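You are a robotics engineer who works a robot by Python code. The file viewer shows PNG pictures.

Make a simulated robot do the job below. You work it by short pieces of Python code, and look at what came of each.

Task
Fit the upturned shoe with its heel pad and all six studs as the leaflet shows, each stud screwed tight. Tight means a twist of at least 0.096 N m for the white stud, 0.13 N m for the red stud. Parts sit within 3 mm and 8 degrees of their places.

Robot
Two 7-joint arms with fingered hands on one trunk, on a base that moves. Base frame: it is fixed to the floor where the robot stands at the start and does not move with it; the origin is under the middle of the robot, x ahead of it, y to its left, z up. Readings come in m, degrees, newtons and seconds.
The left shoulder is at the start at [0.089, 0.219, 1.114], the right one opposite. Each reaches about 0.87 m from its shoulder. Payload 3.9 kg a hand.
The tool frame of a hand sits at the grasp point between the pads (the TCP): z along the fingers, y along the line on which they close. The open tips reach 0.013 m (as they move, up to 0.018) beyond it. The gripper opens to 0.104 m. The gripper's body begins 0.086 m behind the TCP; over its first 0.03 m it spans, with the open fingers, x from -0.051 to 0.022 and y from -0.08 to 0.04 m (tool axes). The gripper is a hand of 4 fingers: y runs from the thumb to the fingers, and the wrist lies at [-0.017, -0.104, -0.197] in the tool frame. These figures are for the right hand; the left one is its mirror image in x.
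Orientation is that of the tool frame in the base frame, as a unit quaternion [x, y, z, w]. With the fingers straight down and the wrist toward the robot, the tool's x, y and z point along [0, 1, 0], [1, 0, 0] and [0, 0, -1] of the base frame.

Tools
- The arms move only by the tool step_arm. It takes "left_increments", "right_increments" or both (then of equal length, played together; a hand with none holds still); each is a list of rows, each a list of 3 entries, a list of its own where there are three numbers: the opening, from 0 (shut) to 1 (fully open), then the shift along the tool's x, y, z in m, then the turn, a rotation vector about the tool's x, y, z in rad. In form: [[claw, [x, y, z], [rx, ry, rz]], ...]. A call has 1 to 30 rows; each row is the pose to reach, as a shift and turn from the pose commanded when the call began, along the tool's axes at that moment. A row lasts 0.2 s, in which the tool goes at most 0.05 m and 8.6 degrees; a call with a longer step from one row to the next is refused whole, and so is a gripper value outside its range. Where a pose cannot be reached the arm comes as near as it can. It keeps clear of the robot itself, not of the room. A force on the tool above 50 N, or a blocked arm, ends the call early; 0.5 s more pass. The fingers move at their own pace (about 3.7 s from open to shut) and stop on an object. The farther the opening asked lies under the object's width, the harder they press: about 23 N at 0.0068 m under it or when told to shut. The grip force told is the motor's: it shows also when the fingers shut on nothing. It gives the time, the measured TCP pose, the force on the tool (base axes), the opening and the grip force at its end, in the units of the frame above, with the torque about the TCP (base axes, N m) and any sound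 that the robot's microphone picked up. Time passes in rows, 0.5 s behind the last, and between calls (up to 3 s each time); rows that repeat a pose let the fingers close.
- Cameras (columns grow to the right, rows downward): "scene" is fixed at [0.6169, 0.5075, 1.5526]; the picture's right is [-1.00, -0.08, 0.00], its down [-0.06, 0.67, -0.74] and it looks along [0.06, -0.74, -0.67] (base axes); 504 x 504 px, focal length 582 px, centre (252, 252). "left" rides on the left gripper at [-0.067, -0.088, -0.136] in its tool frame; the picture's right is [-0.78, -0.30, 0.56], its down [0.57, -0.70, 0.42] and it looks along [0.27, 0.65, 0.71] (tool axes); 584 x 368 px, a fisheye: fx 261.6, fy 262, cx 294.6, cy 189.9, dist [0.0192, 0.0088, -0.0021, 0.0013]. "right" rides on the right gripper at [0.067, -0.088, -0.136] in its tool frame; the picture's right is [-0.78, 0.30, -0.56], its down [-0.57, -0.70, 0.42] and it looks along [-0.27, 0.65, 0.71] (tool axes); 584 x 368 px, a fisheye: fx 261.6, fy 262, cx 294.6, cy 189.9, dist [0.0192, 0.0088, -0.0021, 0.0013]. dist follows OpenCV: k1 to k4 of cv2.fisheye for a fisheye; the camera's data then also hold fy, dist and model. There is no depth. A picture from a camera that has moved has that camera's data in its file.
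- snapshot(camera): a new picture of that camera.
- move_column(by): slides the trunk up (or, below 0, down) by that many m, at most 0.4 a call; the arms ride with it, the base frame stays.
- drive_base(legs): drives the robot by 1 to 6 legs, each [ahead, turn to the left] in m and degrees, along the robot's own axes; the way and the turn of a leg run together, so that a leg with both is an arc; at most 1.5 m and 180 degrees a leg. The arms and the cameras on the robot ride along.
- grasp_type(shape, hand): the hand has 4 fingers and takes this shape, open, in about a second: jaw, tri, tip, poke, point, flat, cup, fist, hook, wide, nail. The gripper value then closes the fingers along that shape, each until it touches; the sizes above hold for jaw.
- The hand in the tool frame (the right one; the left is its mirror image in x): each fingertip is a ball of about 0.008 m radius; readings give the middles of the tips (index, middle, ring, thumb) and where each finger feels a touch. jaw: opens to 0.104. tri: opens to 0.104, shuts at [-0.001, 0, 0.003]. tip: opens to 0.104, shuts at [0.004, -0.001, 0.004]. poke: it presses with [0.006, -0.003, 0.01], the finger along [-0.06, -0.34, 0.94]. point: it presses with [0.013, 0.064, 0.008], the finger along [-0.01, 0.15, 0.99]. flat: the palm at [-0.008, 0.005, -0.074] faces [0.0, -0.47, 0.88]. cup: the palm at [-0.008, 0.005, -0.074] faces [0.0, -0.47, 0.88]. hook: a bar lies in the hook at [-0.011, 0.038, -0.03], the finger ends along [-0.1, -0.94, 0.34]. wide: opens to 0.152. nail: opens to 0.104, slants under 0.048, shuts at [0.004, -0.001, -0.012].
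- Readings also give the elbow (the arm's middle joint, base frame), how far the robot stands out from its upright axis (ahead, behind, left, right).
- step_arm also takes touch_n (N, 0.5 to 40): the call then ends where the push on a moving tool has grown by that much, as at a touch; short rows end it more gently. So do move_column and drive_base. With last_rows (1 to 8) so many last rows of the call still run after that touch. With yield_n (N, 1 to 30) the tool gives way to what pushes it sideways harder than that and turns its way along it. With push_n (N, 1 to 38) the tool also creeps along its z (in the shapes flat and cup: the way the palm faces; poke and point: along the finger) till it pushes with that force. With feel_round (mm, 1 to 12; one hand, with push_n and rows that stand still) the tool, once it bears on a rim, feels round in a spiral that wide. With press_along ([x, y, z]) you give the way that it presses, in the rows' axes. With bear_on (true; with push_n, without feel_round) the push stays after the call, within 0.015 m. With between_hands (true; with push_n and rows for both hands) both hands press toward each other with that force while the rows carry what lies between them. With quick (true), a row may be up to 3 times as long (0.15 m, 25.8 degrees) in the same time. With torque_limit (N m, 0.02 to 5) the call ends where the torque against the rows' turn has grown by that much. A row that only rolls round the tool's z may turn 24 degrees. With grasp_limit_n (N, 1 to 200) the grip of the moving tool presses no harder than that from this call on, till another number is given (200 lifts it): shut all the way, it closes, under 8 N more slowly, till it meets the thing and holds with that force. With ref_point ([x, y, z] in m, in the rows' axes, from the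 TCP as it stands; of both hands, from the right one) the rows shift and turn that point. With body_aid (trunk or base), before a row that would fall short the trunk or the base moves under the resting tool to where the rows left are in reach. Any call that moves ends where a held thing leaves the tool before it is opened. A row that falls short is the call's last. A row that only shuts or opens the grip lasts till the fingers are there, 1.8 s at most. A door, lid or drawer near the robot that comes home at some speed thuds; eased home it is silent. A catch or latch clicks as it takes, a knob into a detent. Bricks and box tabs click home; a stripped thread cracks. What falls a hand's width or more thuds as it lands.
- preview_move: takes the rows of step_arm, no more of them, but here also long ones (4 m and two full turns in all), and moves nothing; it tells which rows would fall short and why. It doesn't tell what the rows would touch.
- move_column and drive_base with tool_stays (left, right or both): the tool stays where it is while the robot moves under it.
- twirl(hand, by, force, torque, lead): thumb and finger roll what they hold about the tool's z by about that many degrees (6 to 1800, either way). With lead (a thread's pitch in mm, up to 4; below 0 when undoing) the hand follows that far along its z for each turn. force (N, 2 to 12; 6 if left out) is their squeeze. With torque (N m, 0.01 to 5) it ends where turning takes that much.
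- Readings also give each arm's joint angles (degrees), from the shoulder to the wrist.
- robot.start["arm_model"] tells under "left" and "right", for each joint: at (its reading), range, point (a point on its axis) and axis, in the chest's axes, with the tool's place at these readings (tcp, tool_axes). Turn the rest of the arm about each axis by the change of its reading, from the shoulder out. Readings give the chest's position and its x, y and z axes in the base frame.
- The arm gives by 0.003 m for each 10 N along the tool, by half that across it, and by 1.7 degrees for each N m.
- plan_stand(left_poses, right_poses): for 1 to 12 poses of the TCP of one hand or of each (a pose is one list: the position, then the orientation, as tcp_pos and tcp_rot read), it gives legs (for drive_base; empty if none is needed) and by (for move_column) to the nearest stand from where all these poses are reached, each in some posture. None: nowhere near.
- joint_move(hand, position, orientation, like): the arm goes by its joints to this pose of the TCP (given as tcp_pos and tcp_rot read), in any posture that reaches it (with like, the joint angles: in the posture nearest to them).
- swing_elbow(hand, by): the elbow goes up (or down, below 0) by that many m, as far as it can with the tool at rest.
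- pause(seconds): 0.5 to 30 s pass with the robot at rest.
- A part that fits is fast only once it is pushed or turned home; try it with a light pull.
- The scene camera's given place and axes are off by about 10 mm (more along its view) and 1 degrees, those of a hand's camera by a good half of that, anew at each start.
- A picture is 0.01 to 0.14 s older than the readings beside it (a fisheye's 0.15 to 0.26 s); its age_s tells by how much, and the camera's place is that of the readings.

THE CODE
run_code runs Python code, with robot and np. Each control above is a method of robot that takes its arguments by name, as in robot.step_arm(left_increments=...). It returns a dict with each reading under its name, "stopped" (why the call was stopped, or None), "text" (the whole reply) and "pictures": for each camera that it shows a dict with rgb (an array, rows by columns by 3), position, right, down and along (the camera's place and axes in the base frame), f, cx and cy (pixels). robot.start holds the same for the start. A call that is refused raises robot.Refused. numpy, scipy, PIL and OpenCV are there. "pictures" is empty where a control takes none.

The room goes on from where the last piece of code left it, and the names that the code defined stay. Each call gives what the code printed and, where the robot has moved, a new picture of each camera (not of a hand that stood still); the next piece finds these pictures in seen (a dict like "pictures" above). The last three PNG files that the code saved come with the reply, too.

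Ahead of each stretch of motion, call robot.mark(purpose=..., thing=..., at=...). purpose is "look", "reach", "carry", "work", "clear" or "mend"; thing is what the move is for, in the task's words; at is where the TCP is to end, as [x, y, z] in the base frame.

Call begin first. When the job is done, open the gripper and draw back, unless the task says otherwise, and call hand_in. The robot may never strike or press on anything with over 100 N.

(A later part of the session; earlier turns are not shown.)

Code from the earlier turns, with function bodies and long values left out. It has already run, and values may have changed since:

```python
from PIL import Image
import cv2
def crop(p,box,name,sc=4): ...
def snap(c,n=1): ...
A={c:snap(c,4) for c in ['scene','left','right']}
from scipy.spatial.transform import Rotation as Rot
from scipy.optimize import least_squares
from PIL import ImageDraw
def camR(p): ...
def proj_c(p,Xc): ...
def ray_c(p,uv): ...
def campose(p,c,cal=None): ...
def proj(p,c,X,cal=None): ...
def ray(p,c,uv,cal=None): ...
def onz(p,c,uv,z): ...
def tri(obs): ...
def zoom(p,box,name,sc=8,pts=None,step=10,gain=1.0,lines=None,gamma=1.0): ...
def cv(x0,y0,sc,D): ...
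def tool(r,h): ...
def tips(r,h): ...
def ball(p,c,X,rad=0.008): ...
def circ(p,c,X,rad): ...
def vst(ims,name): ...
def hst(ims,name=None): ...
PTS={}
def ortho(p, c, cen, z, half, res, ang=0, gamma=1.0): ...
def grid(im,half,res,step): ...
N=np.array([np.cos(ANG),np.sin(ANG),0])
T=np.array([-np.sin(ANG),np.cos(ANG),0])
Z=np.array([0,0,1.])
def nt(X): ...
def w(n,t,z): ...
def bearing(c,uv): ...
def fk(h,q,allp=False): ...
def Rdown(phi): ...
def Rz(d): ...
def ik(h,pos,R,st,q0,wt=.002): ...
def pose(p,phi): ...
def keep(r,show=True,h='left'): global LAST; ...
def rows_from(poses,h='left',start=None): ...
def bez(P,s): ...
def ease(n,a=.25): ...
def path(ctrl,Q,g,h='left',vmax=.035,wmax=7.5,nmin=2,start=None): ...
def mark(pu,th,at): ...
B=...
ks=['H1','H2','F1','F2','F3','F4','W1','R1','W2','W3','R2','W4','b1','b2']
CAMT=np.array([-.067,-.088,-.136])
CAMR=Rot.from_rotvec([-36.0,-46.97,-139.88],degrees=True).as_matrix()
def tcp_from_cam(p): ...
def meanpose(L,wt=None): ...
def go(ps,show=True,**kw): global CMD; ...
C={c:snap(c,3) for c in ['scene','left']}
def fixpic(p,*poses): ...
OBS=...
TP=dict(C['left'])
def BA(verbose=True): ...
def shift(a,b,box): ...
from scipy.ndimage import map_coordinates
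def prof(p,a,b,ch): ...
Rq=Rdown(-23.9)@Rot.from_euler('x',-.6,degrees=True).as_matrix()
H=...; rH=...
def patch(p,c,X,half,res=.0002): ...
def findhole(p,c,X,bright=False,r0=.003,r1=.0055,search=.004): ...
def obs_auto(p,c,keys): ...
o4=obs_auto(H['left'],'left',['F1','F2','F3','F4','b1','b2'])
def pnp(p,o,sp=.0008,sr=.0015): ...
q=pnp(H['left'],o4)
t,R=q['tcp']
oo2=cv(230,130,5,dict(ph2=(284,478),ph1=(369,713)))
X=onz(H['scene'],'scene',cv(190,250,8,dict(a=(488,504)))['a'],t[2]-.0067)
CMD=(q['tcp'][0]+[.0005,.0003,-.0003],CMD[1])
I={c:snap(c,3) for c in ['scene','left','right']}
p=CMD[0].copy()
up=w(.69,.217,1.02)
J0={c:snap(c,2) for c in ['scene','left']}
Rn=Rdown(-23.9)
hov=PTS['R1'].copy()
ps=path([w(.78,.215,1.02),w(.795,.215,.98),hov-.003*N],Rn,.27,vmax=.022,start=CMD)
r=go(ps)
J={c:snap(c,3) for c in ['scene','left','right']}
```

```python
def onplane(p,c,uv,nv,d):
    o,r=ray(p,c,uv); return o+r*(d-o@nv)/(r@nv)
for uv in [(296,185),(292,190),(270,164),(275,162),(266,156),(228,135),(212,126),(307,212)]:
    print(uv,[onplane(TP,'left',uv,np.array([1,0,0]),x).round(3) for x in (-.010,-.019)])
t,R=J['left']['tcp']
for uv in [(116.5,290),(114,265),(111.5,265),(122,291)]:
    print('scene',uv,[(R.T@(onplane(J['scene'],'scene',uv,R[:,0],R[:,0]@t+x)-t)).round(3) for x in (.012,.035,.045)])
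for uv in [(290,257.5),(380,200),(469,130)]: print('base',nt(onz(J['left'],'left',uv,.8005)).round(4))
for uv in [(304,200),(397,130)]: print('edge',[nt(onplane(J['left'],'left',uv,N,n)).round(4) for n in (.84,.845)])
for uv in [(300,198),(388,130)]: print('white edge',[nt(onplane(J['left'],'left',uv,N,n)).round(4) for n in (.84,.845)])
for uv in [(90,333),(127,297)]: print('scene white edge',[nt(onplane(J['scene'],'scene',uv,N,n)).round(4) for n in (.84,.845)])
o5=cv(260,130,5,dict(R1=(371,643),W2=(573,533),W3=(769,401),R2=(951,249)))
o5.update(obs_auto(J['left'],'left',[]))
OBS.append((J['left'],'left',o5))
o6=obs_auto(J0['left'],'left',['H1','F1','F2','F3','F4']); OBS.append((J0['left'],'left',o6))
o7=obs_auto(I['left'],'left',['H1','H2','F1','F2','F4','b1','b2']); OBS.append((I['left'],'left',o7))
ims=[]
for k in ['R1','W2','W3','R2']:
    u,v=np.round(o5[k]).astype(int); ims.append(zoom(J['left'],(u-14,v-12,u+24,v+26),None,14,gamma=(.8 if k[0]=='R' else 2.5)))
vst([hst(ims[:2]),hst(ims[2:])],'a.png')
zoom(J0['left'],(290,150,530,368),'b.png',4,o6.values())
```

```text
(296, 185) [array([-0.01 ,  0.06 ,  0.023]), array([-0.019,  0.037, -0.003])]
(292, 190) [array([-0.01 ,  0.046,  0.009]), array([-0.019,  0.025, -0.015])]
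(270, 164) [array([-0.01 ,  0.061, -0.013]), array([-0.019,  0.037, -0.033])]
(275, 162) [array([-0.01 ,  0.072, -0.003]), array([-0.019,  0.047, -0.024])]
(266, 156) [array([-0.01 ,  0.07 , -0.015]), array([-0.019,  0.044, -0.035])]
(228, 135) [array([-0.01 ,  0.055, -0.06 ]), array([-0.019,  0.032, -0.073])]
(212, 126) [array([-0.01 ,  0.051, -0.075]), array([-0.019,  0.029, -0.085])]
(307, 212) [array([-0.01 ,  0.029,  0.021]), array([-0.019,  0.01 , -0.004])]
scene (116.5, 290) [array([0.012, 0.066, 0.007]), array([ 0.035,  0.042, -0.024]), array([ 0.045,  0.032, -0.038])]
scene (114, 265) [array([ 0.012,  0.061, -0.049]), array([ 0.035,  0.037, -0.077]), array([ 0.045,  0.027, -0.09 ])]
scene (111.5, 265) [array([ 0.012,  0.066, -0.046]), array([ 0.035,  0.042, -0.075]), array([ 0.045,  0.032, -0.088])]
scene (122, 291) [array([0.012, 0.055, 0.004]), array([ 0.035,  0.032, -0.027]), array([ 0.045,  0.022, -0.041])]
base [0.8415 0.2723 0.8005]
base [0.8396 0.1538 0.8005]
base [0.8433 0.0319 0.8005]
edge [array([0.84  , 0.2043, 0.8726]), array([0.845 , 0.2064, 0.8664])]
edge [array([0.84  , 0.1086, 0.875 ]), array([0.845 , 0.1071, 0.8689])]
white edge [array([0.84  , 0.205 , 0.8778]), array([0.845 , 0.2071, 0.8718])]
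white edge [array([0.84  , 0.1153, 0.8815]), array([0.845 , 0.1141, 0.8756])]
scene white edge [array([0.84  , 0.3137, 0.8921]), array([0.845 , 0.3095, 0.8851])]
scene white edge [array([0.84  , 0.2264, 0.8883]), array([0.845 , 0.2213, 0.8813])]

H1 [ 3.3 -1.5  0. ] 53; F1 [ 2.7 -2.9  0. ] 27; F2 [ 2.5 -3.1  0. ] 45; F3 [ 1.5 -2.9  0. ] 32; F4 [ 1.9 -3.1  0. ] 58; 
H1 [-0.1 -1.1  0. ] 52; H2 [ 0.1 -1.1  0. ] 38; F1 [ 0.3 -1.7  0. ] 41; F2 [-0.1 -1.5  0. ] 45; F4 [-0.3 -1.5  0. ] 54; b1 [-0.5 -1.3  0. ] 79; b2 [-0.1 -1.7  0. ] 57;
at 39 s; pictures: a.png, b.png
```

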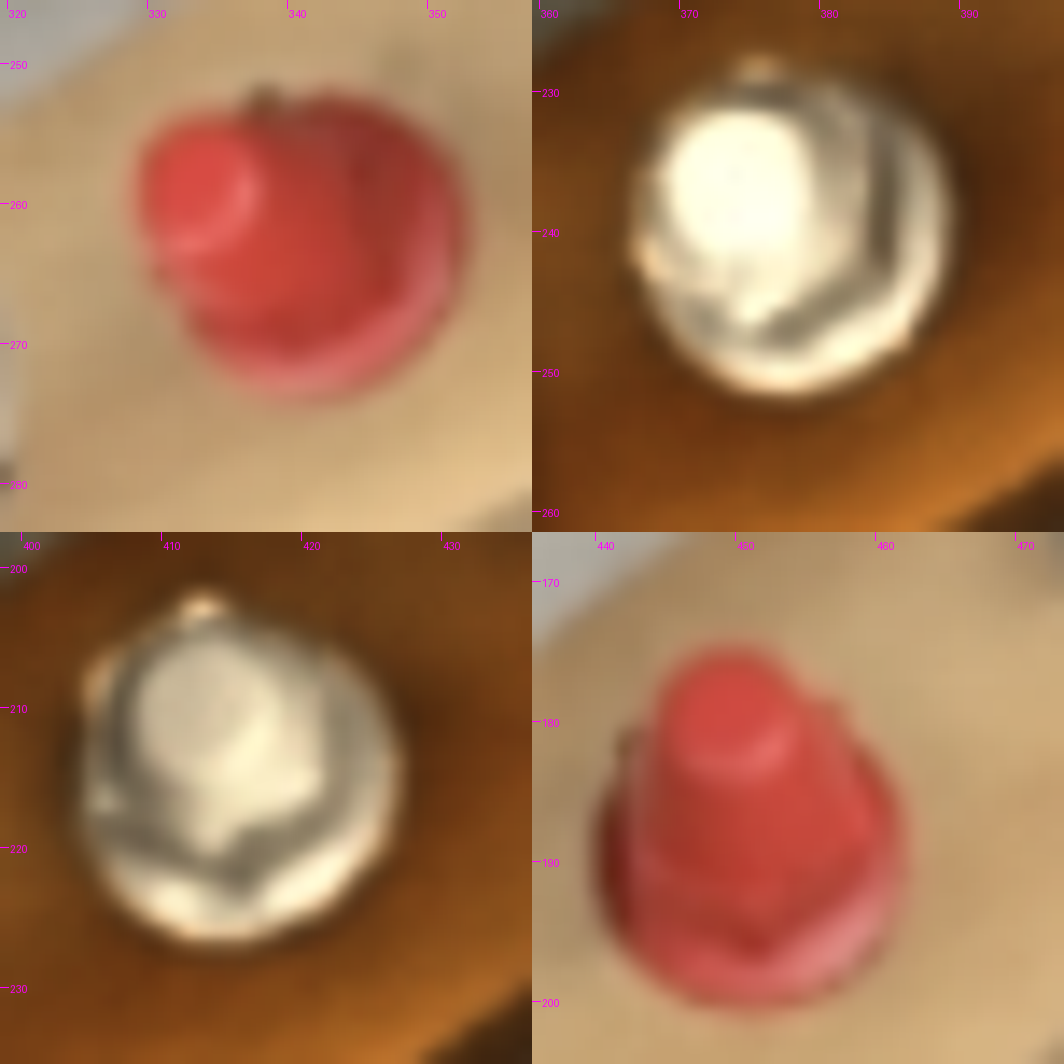

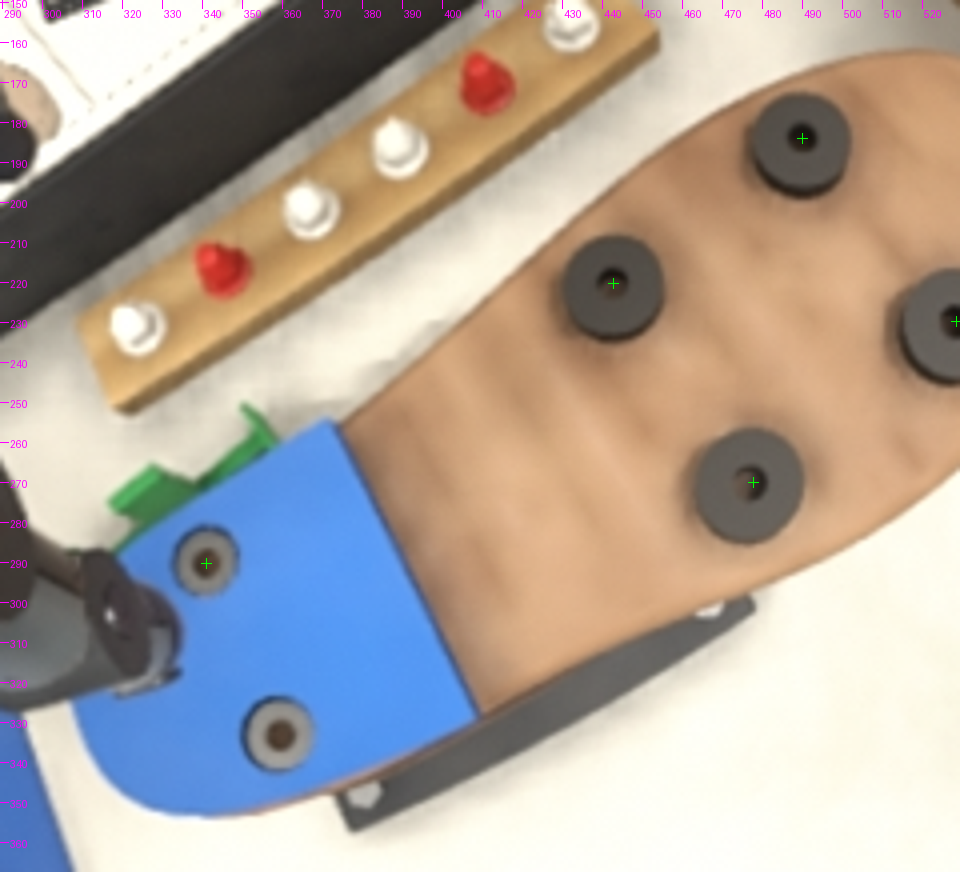

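```python
J2=snap('left',3); print(J2['position']-J['left']['all'][0]['position'],shift(J['left'],J2,(325,245,360,280)))
OBS=[x for x in OBS if x[2] is not o6]
o5.update(R1=(333.3,258.7),W2=(373.7,236.3),W3=(413.,209.6),R2=(449.6,179.2))
BA()
for k in ks: print(k,nt(PTS[k]).round(4))
def edge_n(p,c,z,n0,n1,t0,t1):
    ns=np.arange(n0,n1,.0002); ts=np.linspace(t0,t1,20)
    uv=proj(p,c,np.array([w(n,t,z) for n in ns for t in ts])); g=map_coordinates(p['rgb'].mean(-1),[uv[:,1],uv[:,0]],order=3).reshape(len(ns),-1).mean(1)
    d=np.gradient(g); return ns[d.argmin()].round(4),ns[d.argmax()].round(4)
for nm,p,c in [('J',J['left'],'left'),('B',B['left'],'left'),('H',H['left'],'left'),('A',A['left'],'left'),('S',A['scene'],'scene')]:
    print(nm,'foot',edge_n(p,c,.8005,.833,.86,.08,.14)[0],'white edge',[edge_n(p,c,z,.825,.875,.08,.14)[1] for z in (.87,.875,.88)])
def boxlines(p,c,cen,R,h):
    import itertools
    V=np.array(list(itertools.product([-1,1],repeat=3)))
    return [proj(p,c,cen+(np.array([a,b])*h)@R.T) for a in V for b in V if (b-a).sum()==2 and np.abs(b-a).sum()==2]
o,Rc=campose(C['left'],'left')
zoom(C['scene'],(215,360,295,440),'a.png',10,[proj(C['scene'],'scene',o)[0]],lines=boxlines(C['scene'],'scene',o-.014*Rc[:,2],Rc,np.array([.011,.011,.011])),gamma=.6)
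```

```text
[0. 0. 0.] [0.01 0.  ]
cost 67.59403262897816 178
scene [-6.3 -3.5 23. ] [1.16 0.89 0.27] [1.5 1.5 1.1]
left [-2.3 -0.3 -1.2] [-0.06  0.3   0.03] [0.4 0.4 0.5]
right [ 1.9 -0.4  2.5] [ 0.56  0.61 -0.1 ] [0.7 0.8 1.2]
F1 [ 0.6585 -0.1593  0.9514] [0.4 0.4 0.6] [0.2, 0.2, 0.1, 0.0, 0.2, 0.3]
F2 [ 0.6381 -0.2047  0.9513] [0.5 0.5 0.6] [0.2, 0.3, 0.4, 0.1, 0.3, 0.1]
F3 [ 0.6147 -0.1401  0.9514] [0.4 0.4 0.6] [0.1, 0.3, 0.2, 0.2, 0.3]
F4 [ 0.5944 -0.1854  0.9514] [0.4 0.4 0.6] [0.2, 0.2, 0.2, 0.1, 0.3, 0.2]
H1 [ 0.6959 -0.0652  0.9509] [0.4 0.4 0.6] [0.1, 0.1, 0.2, 0.2, 0.1]
H2 [ 0.6593 -0.0493  0.951 ] [0.4 0.3 0.6] [0.2, 0.1, 0.2, 0.2, 0.1]
R1 [ 0.8168 -0.1271  0.8353] [0.6 0.5 0.9] [0.1, 0.3, 0.0, 0.2, 0.2]
R2 [ 0.7683 -0.2362  0.8352] [0.7 0.6 0.9] [0.2, 0.1, 0.2, 0.1, 1.5, 0.4]
W1 [ 0.8331 -0.0906  0.8281] [0.7 0.6 0.9] [0.3, 0.4, 0.1, 0.3]
W2 [ 0.8011 -0.1636  0.8281] [0.6 0.5 0.9] [0.2, 0.3, 0.2, 0.2, 0.5, 0.4]
W3 [ 0.7847 -0.2004  0.8281] [0.6 0.6 0.9] [0.2, 0.5, 0.2, 0.2, 0.3, 0.2]
W4 [ 0.7528 -0.273   0.8281] [0.7 0.7 0.9] [0.4, 0.2, 0.5, 0.2, 0.3]
b1 [ 0.6595 -0.0163  0.8139] [0.5 0.4 0.7] [0.1, 0.4, 0.2, 0.2, 0.2, 0.0]
b2 [ 0.6103 -0.1267  0.8138] [0.5 0.5 0.7] [0.2, 0.2, 0.4, 0.1, 0.4, 0.3, 0.1]
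mat [0.8321 0.036  0.8013] [0.7 0.7 1.2] [0.2, 0.2, 0.3]
pc1 [0.5973 0.0786 0.8061] [0.4 0.5 0.5] [1.0, 0.3]
pc2 [0.532  0.0581 0.8062] [0.5 0.5 0.5] [0.3, 0.1]
ph1 [0.5944 0.0384 0.8063] [0.4 0.5 0.5] [0.2, 0.2, 0.1, 0.0]
ph2 [0.5561 0.0271 0.8062] [0.4 0.5 0.5] [0.3, 0.1, 0.1, 0.1]
[('r', [1.0, -0.0]), ('r', [-0.6, 0.0]), ('r', [0.7, -2.0]), ('s', [1.0, -0.9]), ('s', [-0.1, 0.7]), ('s', [1.6, -1.2]), ('s', [1.3, 0.0]), ('s', [0.1, 1.3]), ('s', [0.2, 0.8]), ('s', [-0.4, -0.7]), ('l', [0.3, -0.0]), ('l', [0.2, 0.3]), ('l', [-1.1, -1.4]), ('l', [0.5, 0.8]), ('l', [0.9, 0.6])]
[[-0.   0.   0.   0.  -0.   0. ]
 [ 0.2 -0.4  0.  -0.5  0.7 -0.7]
 [-0.1  0.2 -0.1 -0.2 -0.  -0. ]
 [ 0.1  0.1 -0.2 -0.8 -0.1 -0.3]
 [-0.3 -0.4 -0.   0.2 -1.6 -0.7]
 [ 0.1  0.2 -1.   5.7  2.7  1.7]
 [-0.3 -0.1  0.7  0.6 -1.8  0.1]
 [-0.   0.3  0.2 -1.6 -0.4  0.1]]
H1 [0.6626 0.2224 0.9509]
H2 [0.6227 0.222  0.951 ]
F1 [0.6666 0.1212 0.9514]
F2 [0.6663 0.0714 0.9513]
F3 [0.6188 0.1209 0.9514]
F4 [0.6186 0.0713 0.9514]
W1 [0.7984 0.2547 0.8281]
R1 [0.7982 0.2147 0.8353]
W2 [0.7987 0.175  0.8281]
W3 [0.7986 0.1347 0.8281]
R2 [0.7981 0.0953 0.8352]
W4 [0.7988 0.0554 0.8281]
b1 [0.6096 0.2523 0.8139]
b2 [0.6093 0.1315 0.8138]
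J foot 0.8408 white edge [np.float64(0.8444), np.float64(0.8402), np.float64(0.8362)]
B foot 0.8434 white edge [np.float64(0.8468), np.float64(0.8428), np.float64(0.839)]
H foot 0.842 white edge [np.float64(0.8442), np.float64(0.838), np.float64(0.832)]
A foot 0.842 white edge [np.float64(0.8454), np.float64(0.8402), np.float64(0.8348)]
S foot 0.8422 white edge [np.float64(0.8464), np.float64(0.8428), np.float64(0.8394)]
at 39 s; pictures: a.png
```

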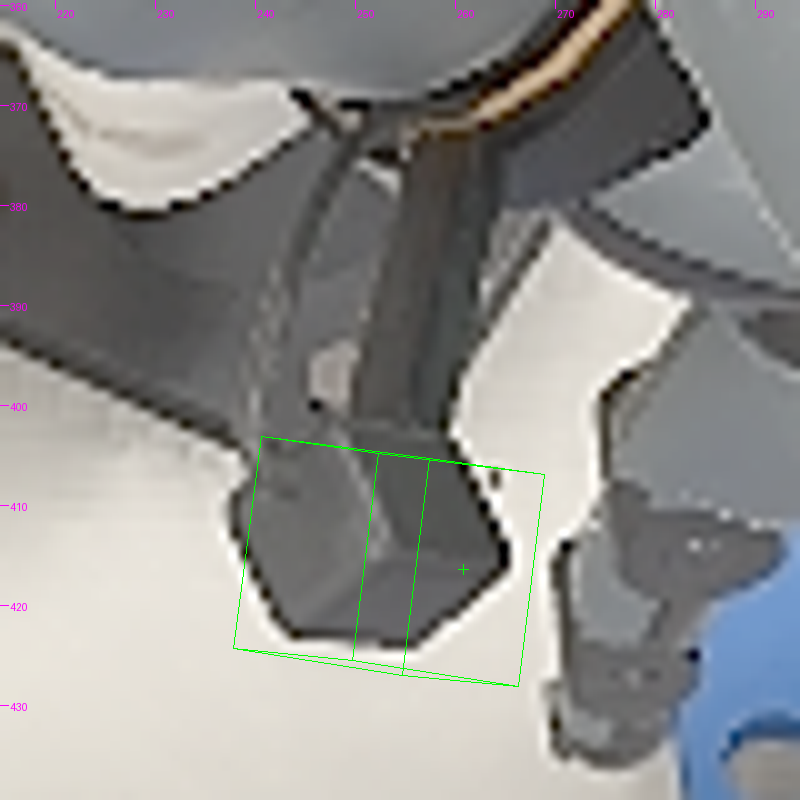

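```python
def side(p,c,X,half=.014,z0=.805,z1=.842,res=.0001,gamma=1):
    # rectify onto the vertical plane through X that faces the camera
    o,_=campose(p,c); d=X-o; d[2]=0; d/=np.linalg.norm(d); e=np.cross(d,Z)
    U,V=np.meshgrid(np.arange(-half,half,res),np.arange(z1,z0,-res))
    W=np.array([X[0],X[1],0])+U[...,None]*e+V[...,None]*Z
    uv=proj(p,c,W.reshape(-1,3)).reshape(*U.shape,2).astype(np.float32)
    return Image.fromarray(((cv2.remap(p['rgb'],uv[...,0],uv[...,1],cv2.INTER_CUBIC)/255.)**gamma*255).astype(np.uint8))
def hexl(p,c,X,af,a0):
    th=np.radians(a0+30+60*np.arange(7)); return proj(p,c,np.array(X)+af/2/np.cos(np.pi/6)*np.c_[np.cos(th),np.sin(th),0*th])
q=pnp(J['left'],o5)
ims=[];ims2=[]
for k in ['R1','W2','W3','R2']:
    X=onz(q,'left',o5[k],PTS[k][2]); at=lambda z:np.array([X[0],X[1],z])
    ims.append(grid(ortho(q,'left',X,.8165,.016,.0001,-23.9,gamma=(.8 if k[0]=='R' else 2.5)),.016,.0001,.005))
    d=ImageDraw.Draw(ims[-1]); d.ellipse([60,60,260,260],outline=(0,255,0))
    ims2.append(grid(ortho(J['scene'],'scene',PTS[k],.8165,.016,.0001,-23.9,gamma=(.8 if k[0]=='R' else 2.5)),.016,.0001,.005))
    d=ImageDraw.Draw(ims2[-1]); d.ellipse([60,60,260,260],outline=(0,255,0))
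    o,_=campose(q,'left'); dd=nt(X-o); print(k,'parallax per mm',dd[:2]/-dd[2])
vst([hst(ims),hst(ims2)],'a.png')
```

```text
pnp [ 1.29  0.14 -0.51] [ 0.01 -0.02  0.01] res px [-0.1 -0.1  0.3 -0.2 -0.1  0.1 -0.2  0.2]
R1 parallax per mm [0.44899356 0.32835289]
W2 parallax per mm [0.43640073 0.12924901]
W3 parallax per mm [ 0.43611678 -0.06506875]
R2 parallax per mm [ 0.4487564  -0.26259779]
at 39 s; pictures: a.png
```

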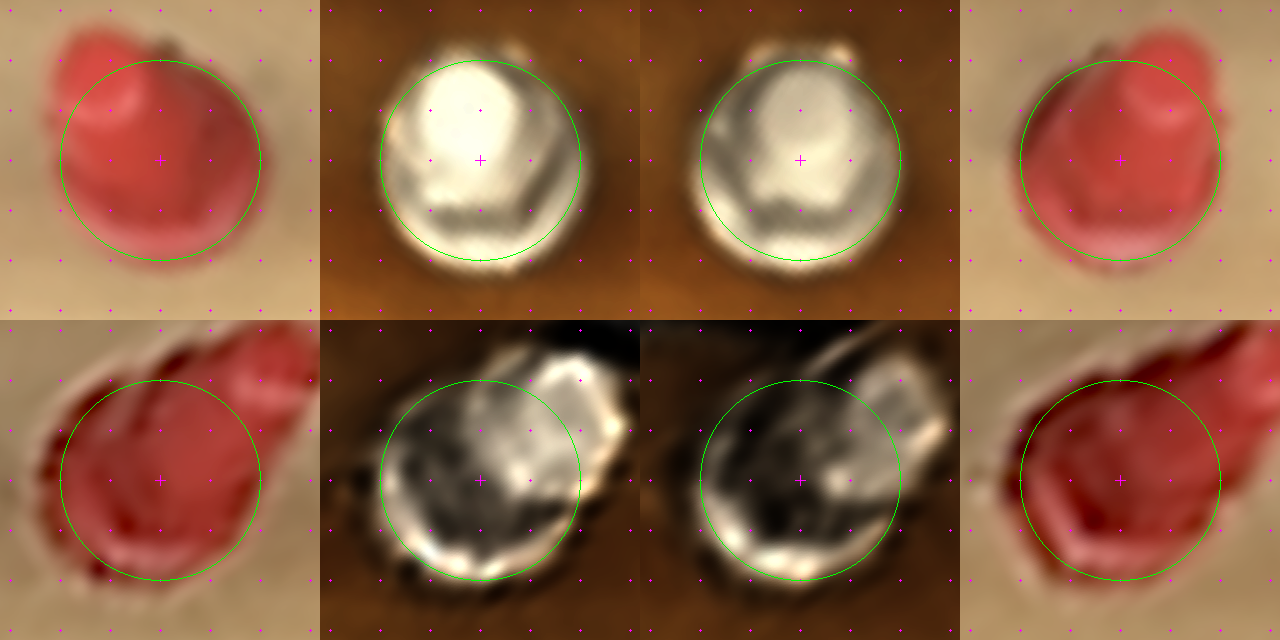

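```python
CMD=(q['tcp'][0].copy(),CMD[1])
Rs=Rot.from_rotvec(np.radians(-3)*T).as_matrix()@Rdown(-23.9+6); print(nt(Rs[:,2]))
PIN=np.array([-.0043,-.0008,.0036])
def tcp_for(X,z,R=None): R=Rs if R is None else R; return np.array([X[0],X[1],z])-R@PIN
g1=tcp_for(PTS['R1'],.843)-.001*N; g0=tcp_for(PTS['R1'],.8205)
mark('reach','red stud',tcp_for(PTS['R1'],.823))
ps=path([g1],Rs,.23,vmax=.02,start=CMD)+path([g0],Rs,.23,vmax=.004,start=(g1,Rs))
r=go(ps,touch_n=2)
K={c:snap(c,3) for c in ['scene','left']}; rK=r; K['left']=fixpic(K['left'],tool(r,'left')); print(K['left']['tcp'][0]-CMD[0])
zoom(K['left'],(240,130,400,300),'a.png',6,[proj(K['left'],'left',PTS[k])[0] for k in ks],gamma=.8)
zoom(K['scene'],(90,230,290,380),'b.png',5,gamma=.7)
```

```text
[ 0.05233596 -0.         -0.99862953]
t 43.0 stopped stopped in row 12 (left hand): the force on the tool changed by as much as was asked; the commanded pose now lies on the row's line, as far along as the tool got | tcp [ 0.8194 -0.1235  0.828 ] nt [0.7992 0.2191 0.828 ] phi -17.91 zax [ 0.0478 -0.0147 -0.9987]
    {'wrist_force': [-0.1, 0.7, 0.6], 'torque': [0.03, 0.0, 0.01], 'finger_gap': 0.0252, 'gripper_force': 0.1, 'shape': 'tip', 'fingertips': [[-0.008, 0.018, 0.0044], [0.0107, -0.004, -0.0456], [0.0297, -0.007, -0.0539], [-0.0004, -0.0206, 0.0029]], 'touch': [[-0.0119, 0.0441, -0.0339], None, None, [0.0023, -0.0208, 0.0113]], 'joint angles': [57.5, 44.5, -56.8, 74.6, 40.6, -59.4, 53.3], 'elbow': [0.4831, 0.1902, 1.0186], "joints allow a turn about the tool's z of": [70.0, -70.0]} {'stopped in row 12 (left hand)': "the force on the tool changed by as much as was asked; the commanded pose now lies on the row's line, as far along as the tool got"}
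    meas-cmd mm [array([ 0.7, -0.4,  3.9])] [array([ 0.37,  0.  , -0.  ])]
[ 0.0004106  -0.00049174  0.00448539]
at 43 s; pictures: scene, left, a.png, b.png
```

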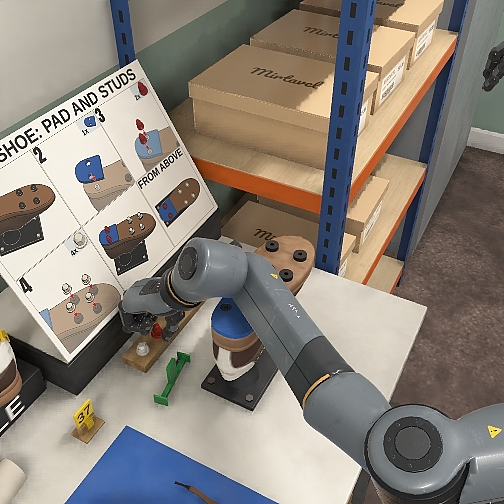

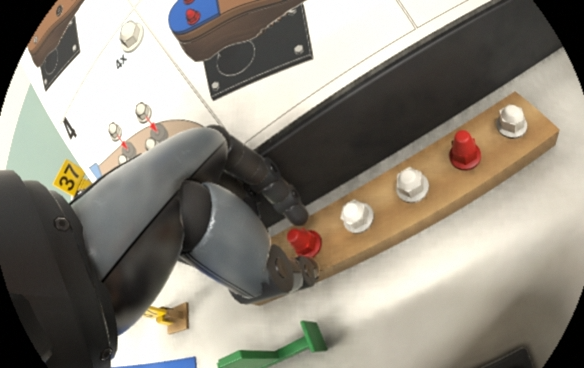

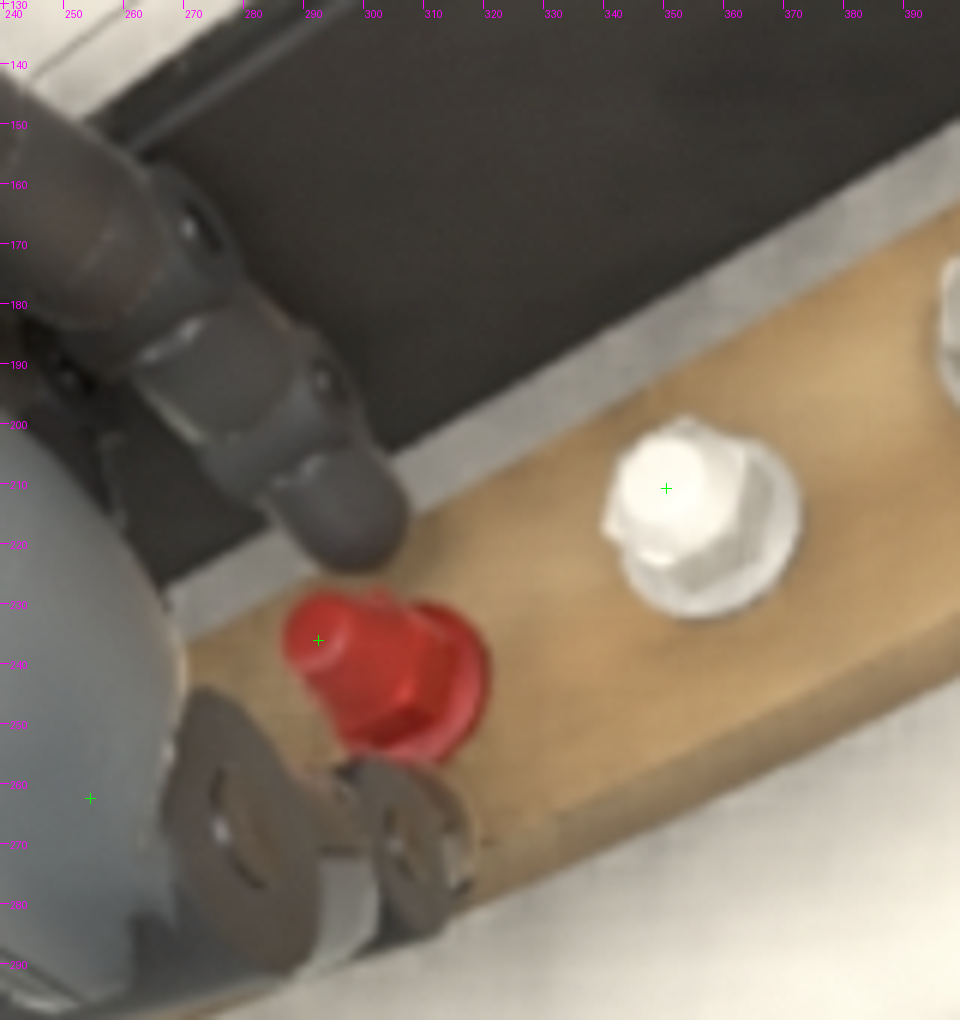

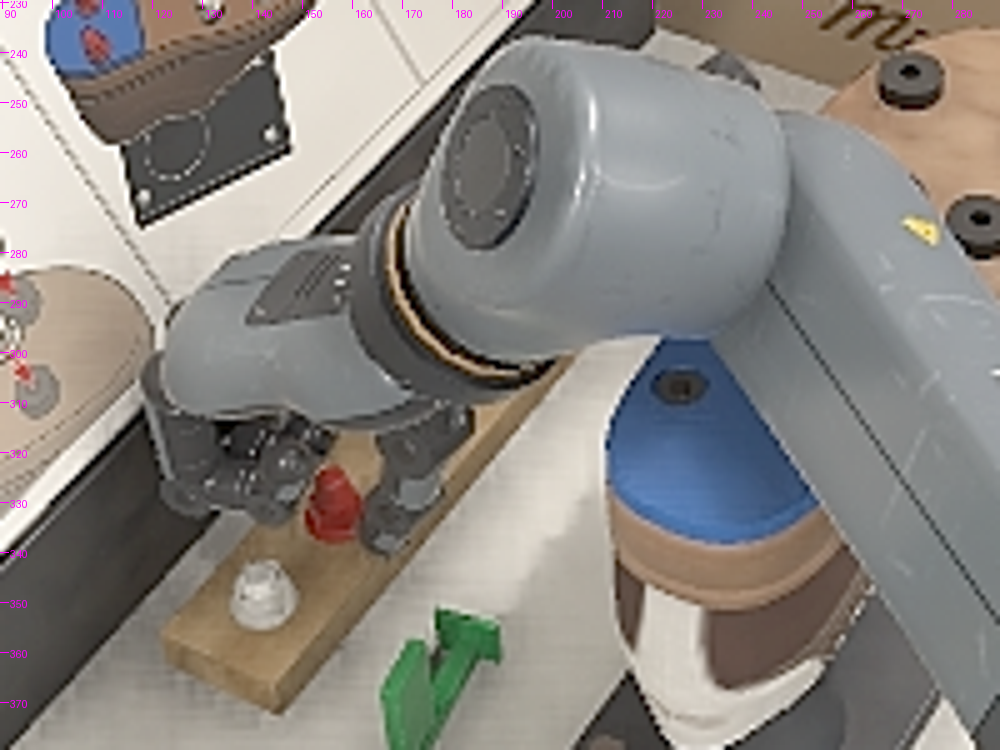

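```python
oK=cv(240,130,6,dict(R1=(316,629),W2=(666,474)))
q=pnp(K['left'],oK); t,R=q['tcp']; print('stud at pinch height, tool frame',R.T@(PTS['R1']-[0,0,.012]-t))
CMD=(t.copy(),Rs)
p=CMD[0]-.0007*N
r=go([(0.05,p,Rs)]*6,grasp_limit_n=7)
L={c:snap(c,3) for c in ['scene','left']}; rL=r; L['left']=fixpic(L['left'],tool(r,'left'),CMD)
zoom(L['left'],(255,180,345,295),'a.png',8,gamma=.8)
```

```text
pnp [-0.53  0.92 -0.92] [ 0.   -0.   -0.01] res px [ 0.1 -0.1 -0.1  0.2]
stud at pinch height, tool frame [-0.00468916 -0.00058409  0.00440147]
t 49.2 stopped None | tcp [ 0.8189 -0.1239  0.8292] nt [0.7989 0.2185 0.8292] phi -17.91 zax [ 0.0485 -0.0191 -0.9986]
    {'wrist_force': [-0.3, 0.0, 1.1], 'mean force': [-0.37, -0.06, 0.48], 'torque': [-0.02, -0.01, 0.04], 'finger_gap': 0.0193, 'gripper_force': 6.8, 'shape': 'tip', 'fingertips': [[-0.0075, 0.0138, 0.0034], [0.0111, -0.002, -0.0573], [0.0302, -0.0051, -0.0636], [-0.0004, -0.0173, 0.0027]], 'touch': [[-0.0065, 0.0085, 0.004], None, None, [0.0048, -0.0174, 0.0124]], 'joint angles': [57.4, 44.6, -56.7, 74.9, 40.5, -59.4, 53.4], 'elbow': [0.4818, 0.1905, 1.0181], "joints allow a turn about the tool's z of": [70.0, -70.0]} {}
    meas-cmd mm [array([ 1. , -1.5,  1.5])] [array([ 0.12, -0.04, -0.01])]
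at 52 s; pictures: scene, left, a.png
```

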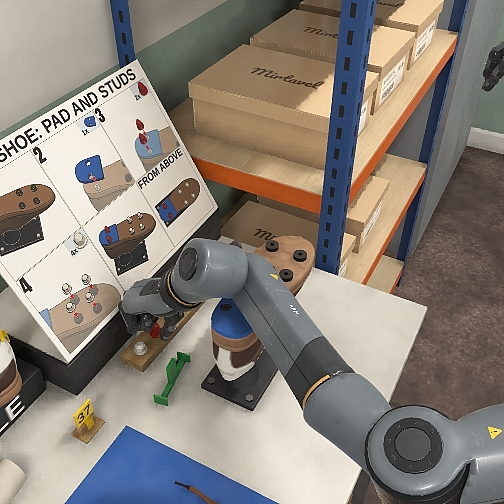

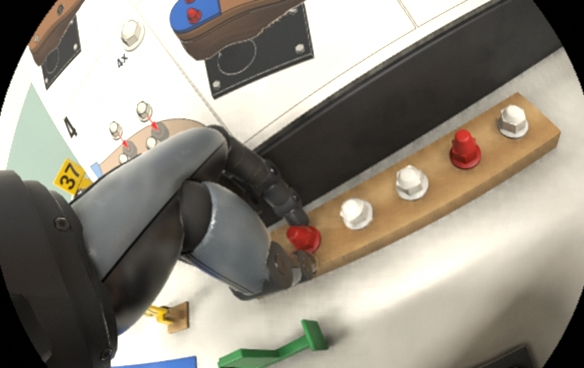

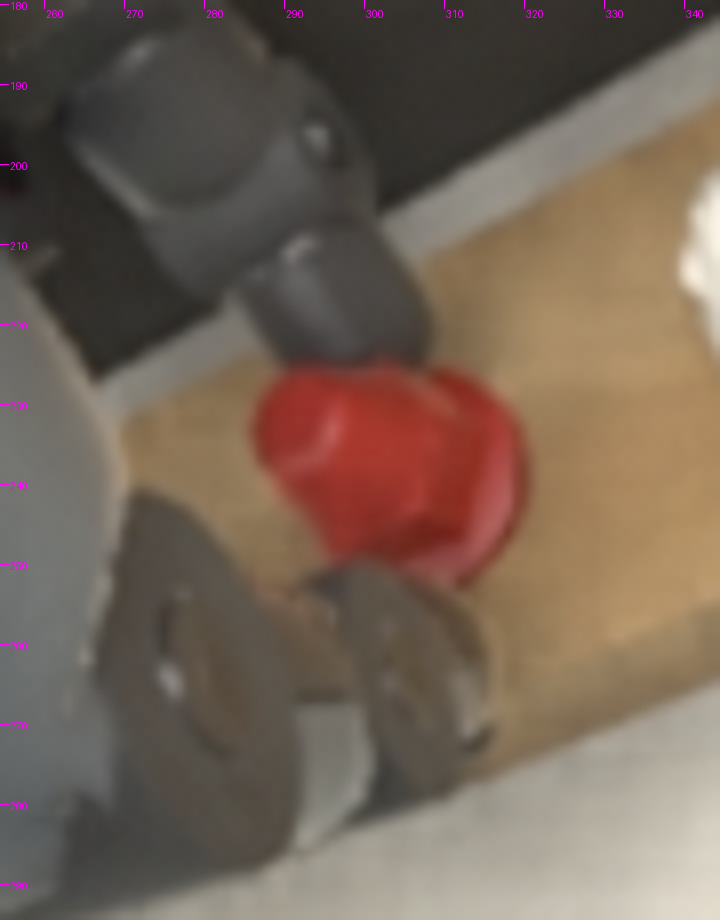

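```python
CMD=(L['left']['tcp'][0].copy(),Rs)
mark('carry','red stud',tcp_for(PTS['H1'],.967))
r=go([(.05,CMD[0]+[0,0,z],Rs) for z in [.002,.006,.012,.019,.024]])
M={c:snap(c,3) for c in ['scene','left']}; rM=r; M['left']=fixpic(M['left'],tool(r,'left'),CMD)
zoom(M['left'],(255,180,365,295),'a.png',8,gamma=.8)
zoom(M['scene'],(110,250,240,380),'b.png',7,[proj(M['scene'],'scene',PTS[k])[0] for k in ks],gamma=.7)
```

```text
t 54.2 stopped None | tcp [ 0.8175 -0.1222  0.8525] nt [0.7969 0.2195 0.8525] phi -18.07 zax [ 0.0473 -0.0175 -0.9987]
    {'wrist_force': [0.1, 0.0, 0.6], 'torque': [-0.01, -0.02, 0.02], 'finger_gap': 0.0165, 'gripper_force': 6.6, 'shape': 'tip', 'fingertips': [[-0.0082, 0.0133, 0.002], [0.0111, -0.002, -0.0573], [0.0302, -0.0051, -0.0636], [0.0009, -0.0126, 0.0022]], 'touch': [[-0.0059, 0.007, 0.0033], None, None, [-0.0018, -0.0067, 0.0027]], 'joint angles': [58.6, 45.8, -55.4, 76.8, 41.8, -62.0, 52.7], 'elbow': [0.4846, 0.1961, 1.0257], "joints allow a turn about the tool's z of": [70.0, -70.0]} {}
    meas-cmd mm [array([-1.2,  1.1, -0.1])] [array([ 0.22,  0.03, -0.17])]
at 54 s; pictures: scene, left, a.png, b.png
```

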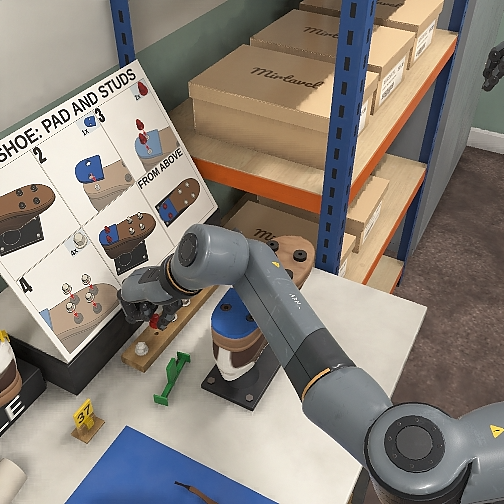

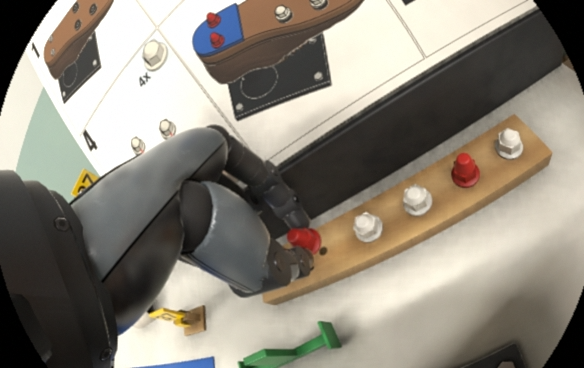

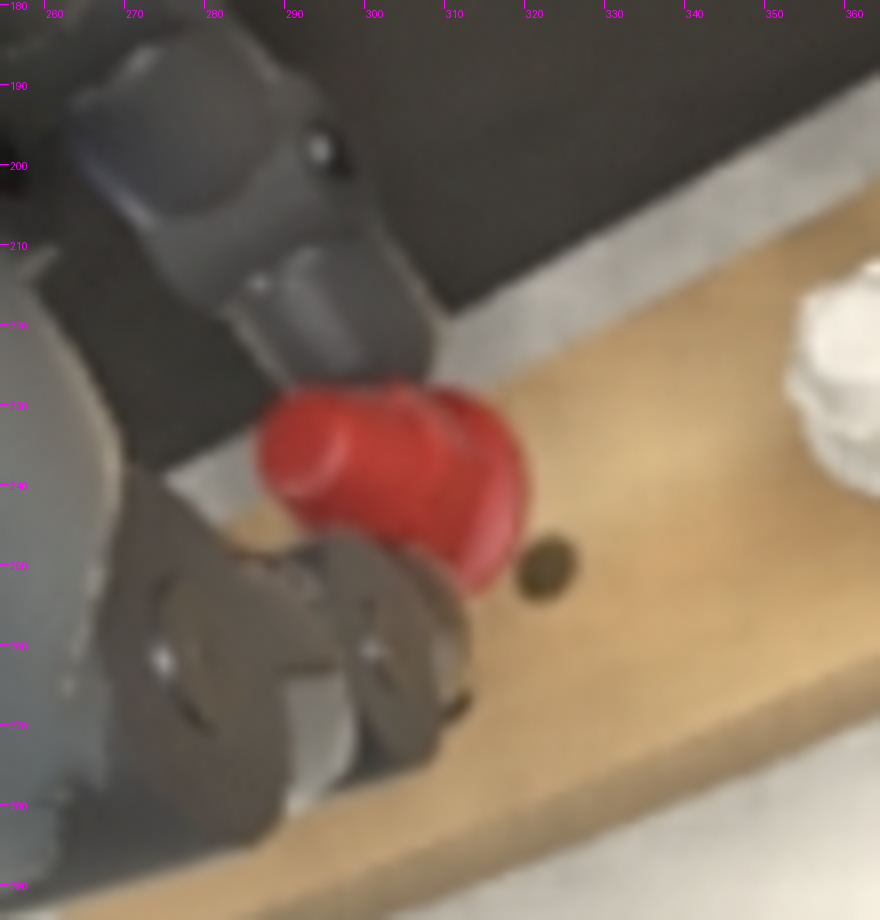

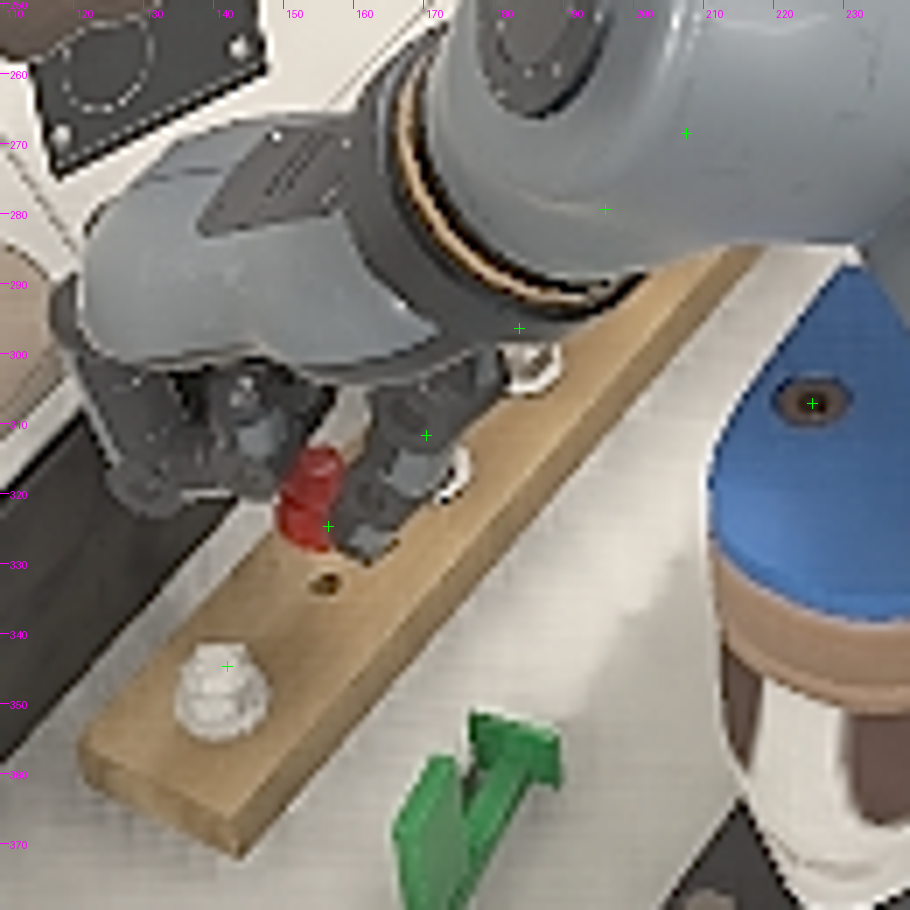

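```python
from scipy.spatial import ConvexHull
SM=dict(rf=.010,hf=.002,af=.015,hh=.010,rc=.007,rt=.0043,R=.021,W=.014)
def parts(kind,m=None):
    m=m or SM; th=np.linspace(0,2*np.pi,36,endpoint=False); ring=lambda r,z:np.c_[r*np.cos(th),r*np.sin(th),z+0*th]
    h=np.radians(60*np.arange(6)); hx=lambda z:np.c_[m['af']/3**.5*np.cos(h),m['af']/3**.5*np.sin(h),z+0*h]
    return [(ring(m['rf'],0),ring(m['rf'],m['hf'])),(hx(m['hf']),hx(m['hh'])),(ring(m['rc'],m['hh']),ring(m['rt'],m[kind]))]
def sdist(p,c,kind,X,Q,U,m=None):
    ds=[]
    for a,b in parts(kind,m):
        e=ConvexHull(proj(p,c,X+np.r_[a,b]@Q.T)).equations; ds.append((U@e[:,:2].T+e[:,2]).max(1))
    return np.min(ds,0)
def feat(p,kind):
    a=p['rgb'].astype(np.float32)
    if kind=='R': return a[...,0]-2.2*a[...,1]+1.2*a[...,2]
    return 2*a[...,2]-a[...,0]
def contour(p,c,kind,X,Q,rng=2.5,excl=None,m=None,minc=6):
    f=feat(p,kind); out=[]
    for a,b in parts(kind,m):
        uv=proj(p,c,X+np.r_[a,b]@Q.T); V=uv[ConvexHull(uv).vertices]; V=np.r_[V,V[:1]]
        for p0,p1 in zip(V[:-1],V[1:]):
            d=p1-p0; l=np.linalg.norm(d); n=np.array([d[1],-d[0]])/l; k=max(1,int(round(l)))
            for s in (np.arange(k)+.5)/k: out.append((p0+s*d,n))
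    U=np.array([a for a,b in out]); Nn=np.array([b for a,b in out]); ok=sdist(p,c,kind,X,Q,U,m)>-.05
    res=[]; s=np.arange(-rng,rng+.01,.1)
    for u,n in zip(U[ok],Nn[ok]):
        if excl is not None and excl(u): continue
        P=u+s[:,None]*n; g=-np.gradient(map_coordinates(f,[P[:,1],P[:,0]],order=3,prefilter=False),.1); i=g.argmax()
        if 0<i<len(s)-1 and g[i]>minc: res.append(P[i])
    return np.array(res)
def wire(p,c,kind,X,Q,m=None): return [proj(p,c,X+np.r_[a,a[:1]]@Q.T) for pr in parts(kind,m) for a in pr]
def dots(im,box,sc,U):
    d=ImageDraw.Draw(im)
    for u,v in U: X=(u-box[0]+.5)*sc;Y=(v-box[1]+.5)*sc; d.ellipse([X-1.5,Y-1.5,X+1.5,Y+1.5],fill=(0,255,255))
    return im
def showfit(p,c,kind,X,Q,U,sc=10,h=24):
    u,v=proj(p,c,X+Q[:,2]*.007)[0].round().astype(int); box=(u-h,v-h,u+h,v+h)
    return dots(zoom(p,box,None,sc,lines=wire(p,c,kind,X,Q),gamma=.8 if kind=='R' else 1.3),box,sc,U)
qK=pnp(K['left'],oK); Q0=Rz(-23.9+90); keys=['R1','R2','W2','W3','W4']; mk=list(SM)
XS={k:np.array([*PTS[k][:2],.8143]) for k in keys}
for it in range(2):
    US={k:contour(qK,'left',k[0],XS[k],Q0,excl=(lambda u:u[1]>254)) for k in keys}
    def f(x):
        m=dict(zip(mk,x[:8])); return np.concatenate([sdist(qK,'left',k[0],np.r_[x[8+2*i:10+2*i],.8143],Q0,US[k],m)/.3 for i,k in enumerate(keys)]+[(x[:8]-[.01,.002,.015,.01,.007,.0043,.021,.014])/.0005])
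    s=least_squares(f,np.r_[[SM[k] for k in mk],np.concatenate([XS[k][:2] for k in keys])],x_scale=.001,loss='soft_l1',diff_step=None)
    SM=dict(zip(mk,s.x[:8])); XS={k:np.r_[s.x[8+2*i:10+2*i],.8143] for i,k in enumerate(keys)}
    print({k:round(v*1e3,1) for k,v in SM.items()},np.std(s.fun)*.3,[((XS[k]-PTS[k])*1e3).round(1) for k in keys])
vst([hst([showfit(qK,'left',k[0],XS[k],Q0,US[k]) for k in kk]) for kk in (keys[:2],keys[2:4])],'a.png')
```

```text
pnp [-0.53  0.92 -0.92] [ 0.   -0.   -0.01] res px [ 0.1 -0.1 -0.1  0.2]
{'rf': np.float64(10.6), 'hf': np.float64(0.8), 'af': np.float64(15.1), 'hh': np.float64(9.9), 'rc': np.float64(7.2), 'rt': np.float64(4.4), 'R': np.float64(19.3), 'W': np.float64(13.6)} 0.2703456051010262 [array([  1.2,   0.8, -21. ]), array([ -0.1,  -0.8, -20.9]), array([  0.5,   0.5, -13.8]), array([  0.3,   0.2, -13.8]), array([ -0.9,  -1.2, -13.8])]
{'rf': np.float64(10.6), 'hf': np.float64(0.5), 'af': np.float64(15.1), 'hh': np.float64(9.8), 'rc': np.float64(7.4), 'rt': np.float64(4.4), 'R': np.float64(19.3), 'W': np.float64(13.6)} 0.28436700612723476 [array([  1.3,   0.9, -21. ]), array([ -0.1,  -0.8, -20.9]), array([  0.6,   0.4, -13.8]), array([  0.4,   0.2, -13.8]), array([ -0.9,  -1.2, -13.8])]
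at 54 s; pictures: a.png
```

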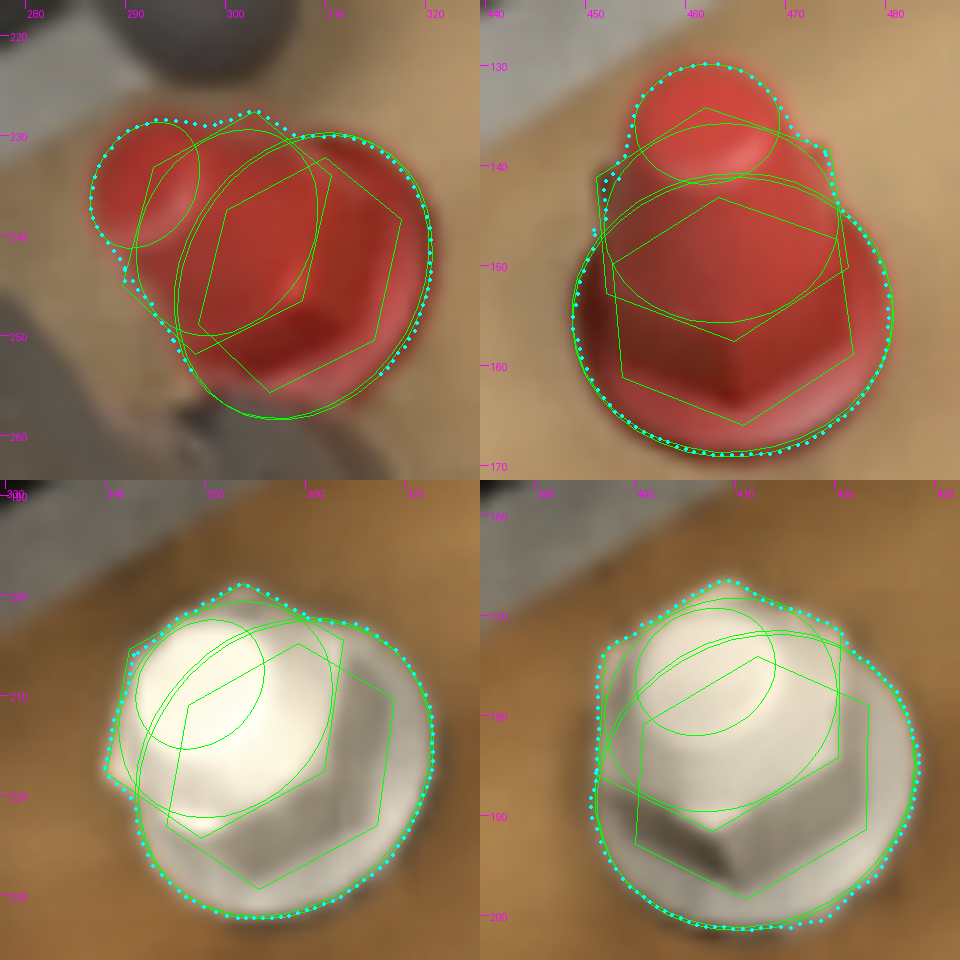

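```python
SM={k:v*.994 for k,v in SM.items()}
from matplotlib.path import Path as MPath
```

```text
Traceback (most recent call last):
  File "code39", line 3, in <module>
    from matplotlib.path import Path as MPath
ModuleNotFoundError: No module named 'matplotlib'
at 54 s; pictures: none, as the robot has not moved
```

```python
def fit_held(pic,r,kind,Q0,z0=.0115,X0=None,show=True):
    p=dict(TP); p['rgb']=pic['rgb']; ft=np.array(r['left_fingertips']); mid=(ft[0]+ft[3])/2
    tb=proj(p,'left',ft[3])[0]
    def excl(u):
        a=tb; b=tb+np.array([-30,-6.]); s=np.clip((u-a)@(b-a)/((b-a)@(b-a)),0,1); return np.linalg.norm(u-a-s*(b-a))<14.5
    x=np.r_[mid+Q0[:,2]*(z0-mid[2])/Q0[2,2] if X0 is None else X0,0,0,0]
    Qf=lambda x:Rot.from_rotvec(x[3:]).as_matrix()@Q0
    for rng in (3.5,2.5,1.5):
        U=contour(p,'left',kind,x[:3],Qf(x),rng,excl)
        def f(x):
            Q=Qf(x); a=Q[:,2]; c=x[:3]+a*(mid[2]-x[2])/a[2]
            return np.r_[sdist(p,'left',kind,x[:3],Q,U)/.6,(c-mid)[:2]/.0007,(x[2]-z0)/.001,x[3:]/.2]
        s=least_squares(f,x,x_scale=[.001]*3+[.05]*3,loss='soft_l1'); x=s.x
    Q=Qf(x); sd=np.sqrt(np.diag(np.linalg.inv(s.jac.T@s.jac)))
    print('held base',(x[:3]*1e3).round(1),'axis(down)',(-Q[:,2]).round(3),'rot',np.degrees(x[3:]).round(1),'sd',(sd[:3]*1e3).round(1),np.degrees(sd[3:]).round(1),'rms',(np.std(s.fun[:-6])*.6).round(2),len(U),'prior',s.fun[-6:-3].round(1))
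    return x[:3],Q,showfit(p,'left',kind,x[:3],Q,U,12)
XH,QH,im=fit_held(M['left'],rM,'R',Rs.T@Q0)
t,R=M['left']['tcp']; print('world tilt',nt(R@QH[:,2]))
hst([im,showfit(M['scene'],'scene','R',t+R@XH,R@QH,[],24,12)],'a.png')
```

```text
held base [-4.   0.2 11.7] axis(down) [0.019 0.019 1.   ] rot [-3.8  0.5 15. ] sd [0.2 0.4 0.7] [1.  1.1 4. ] rms 0.22 67 prior [-0.8 -0.5  0.2]
world tilt [-0.06814092 -0.02366741  0.99739494]
at 54 s; pictures: a.png
```

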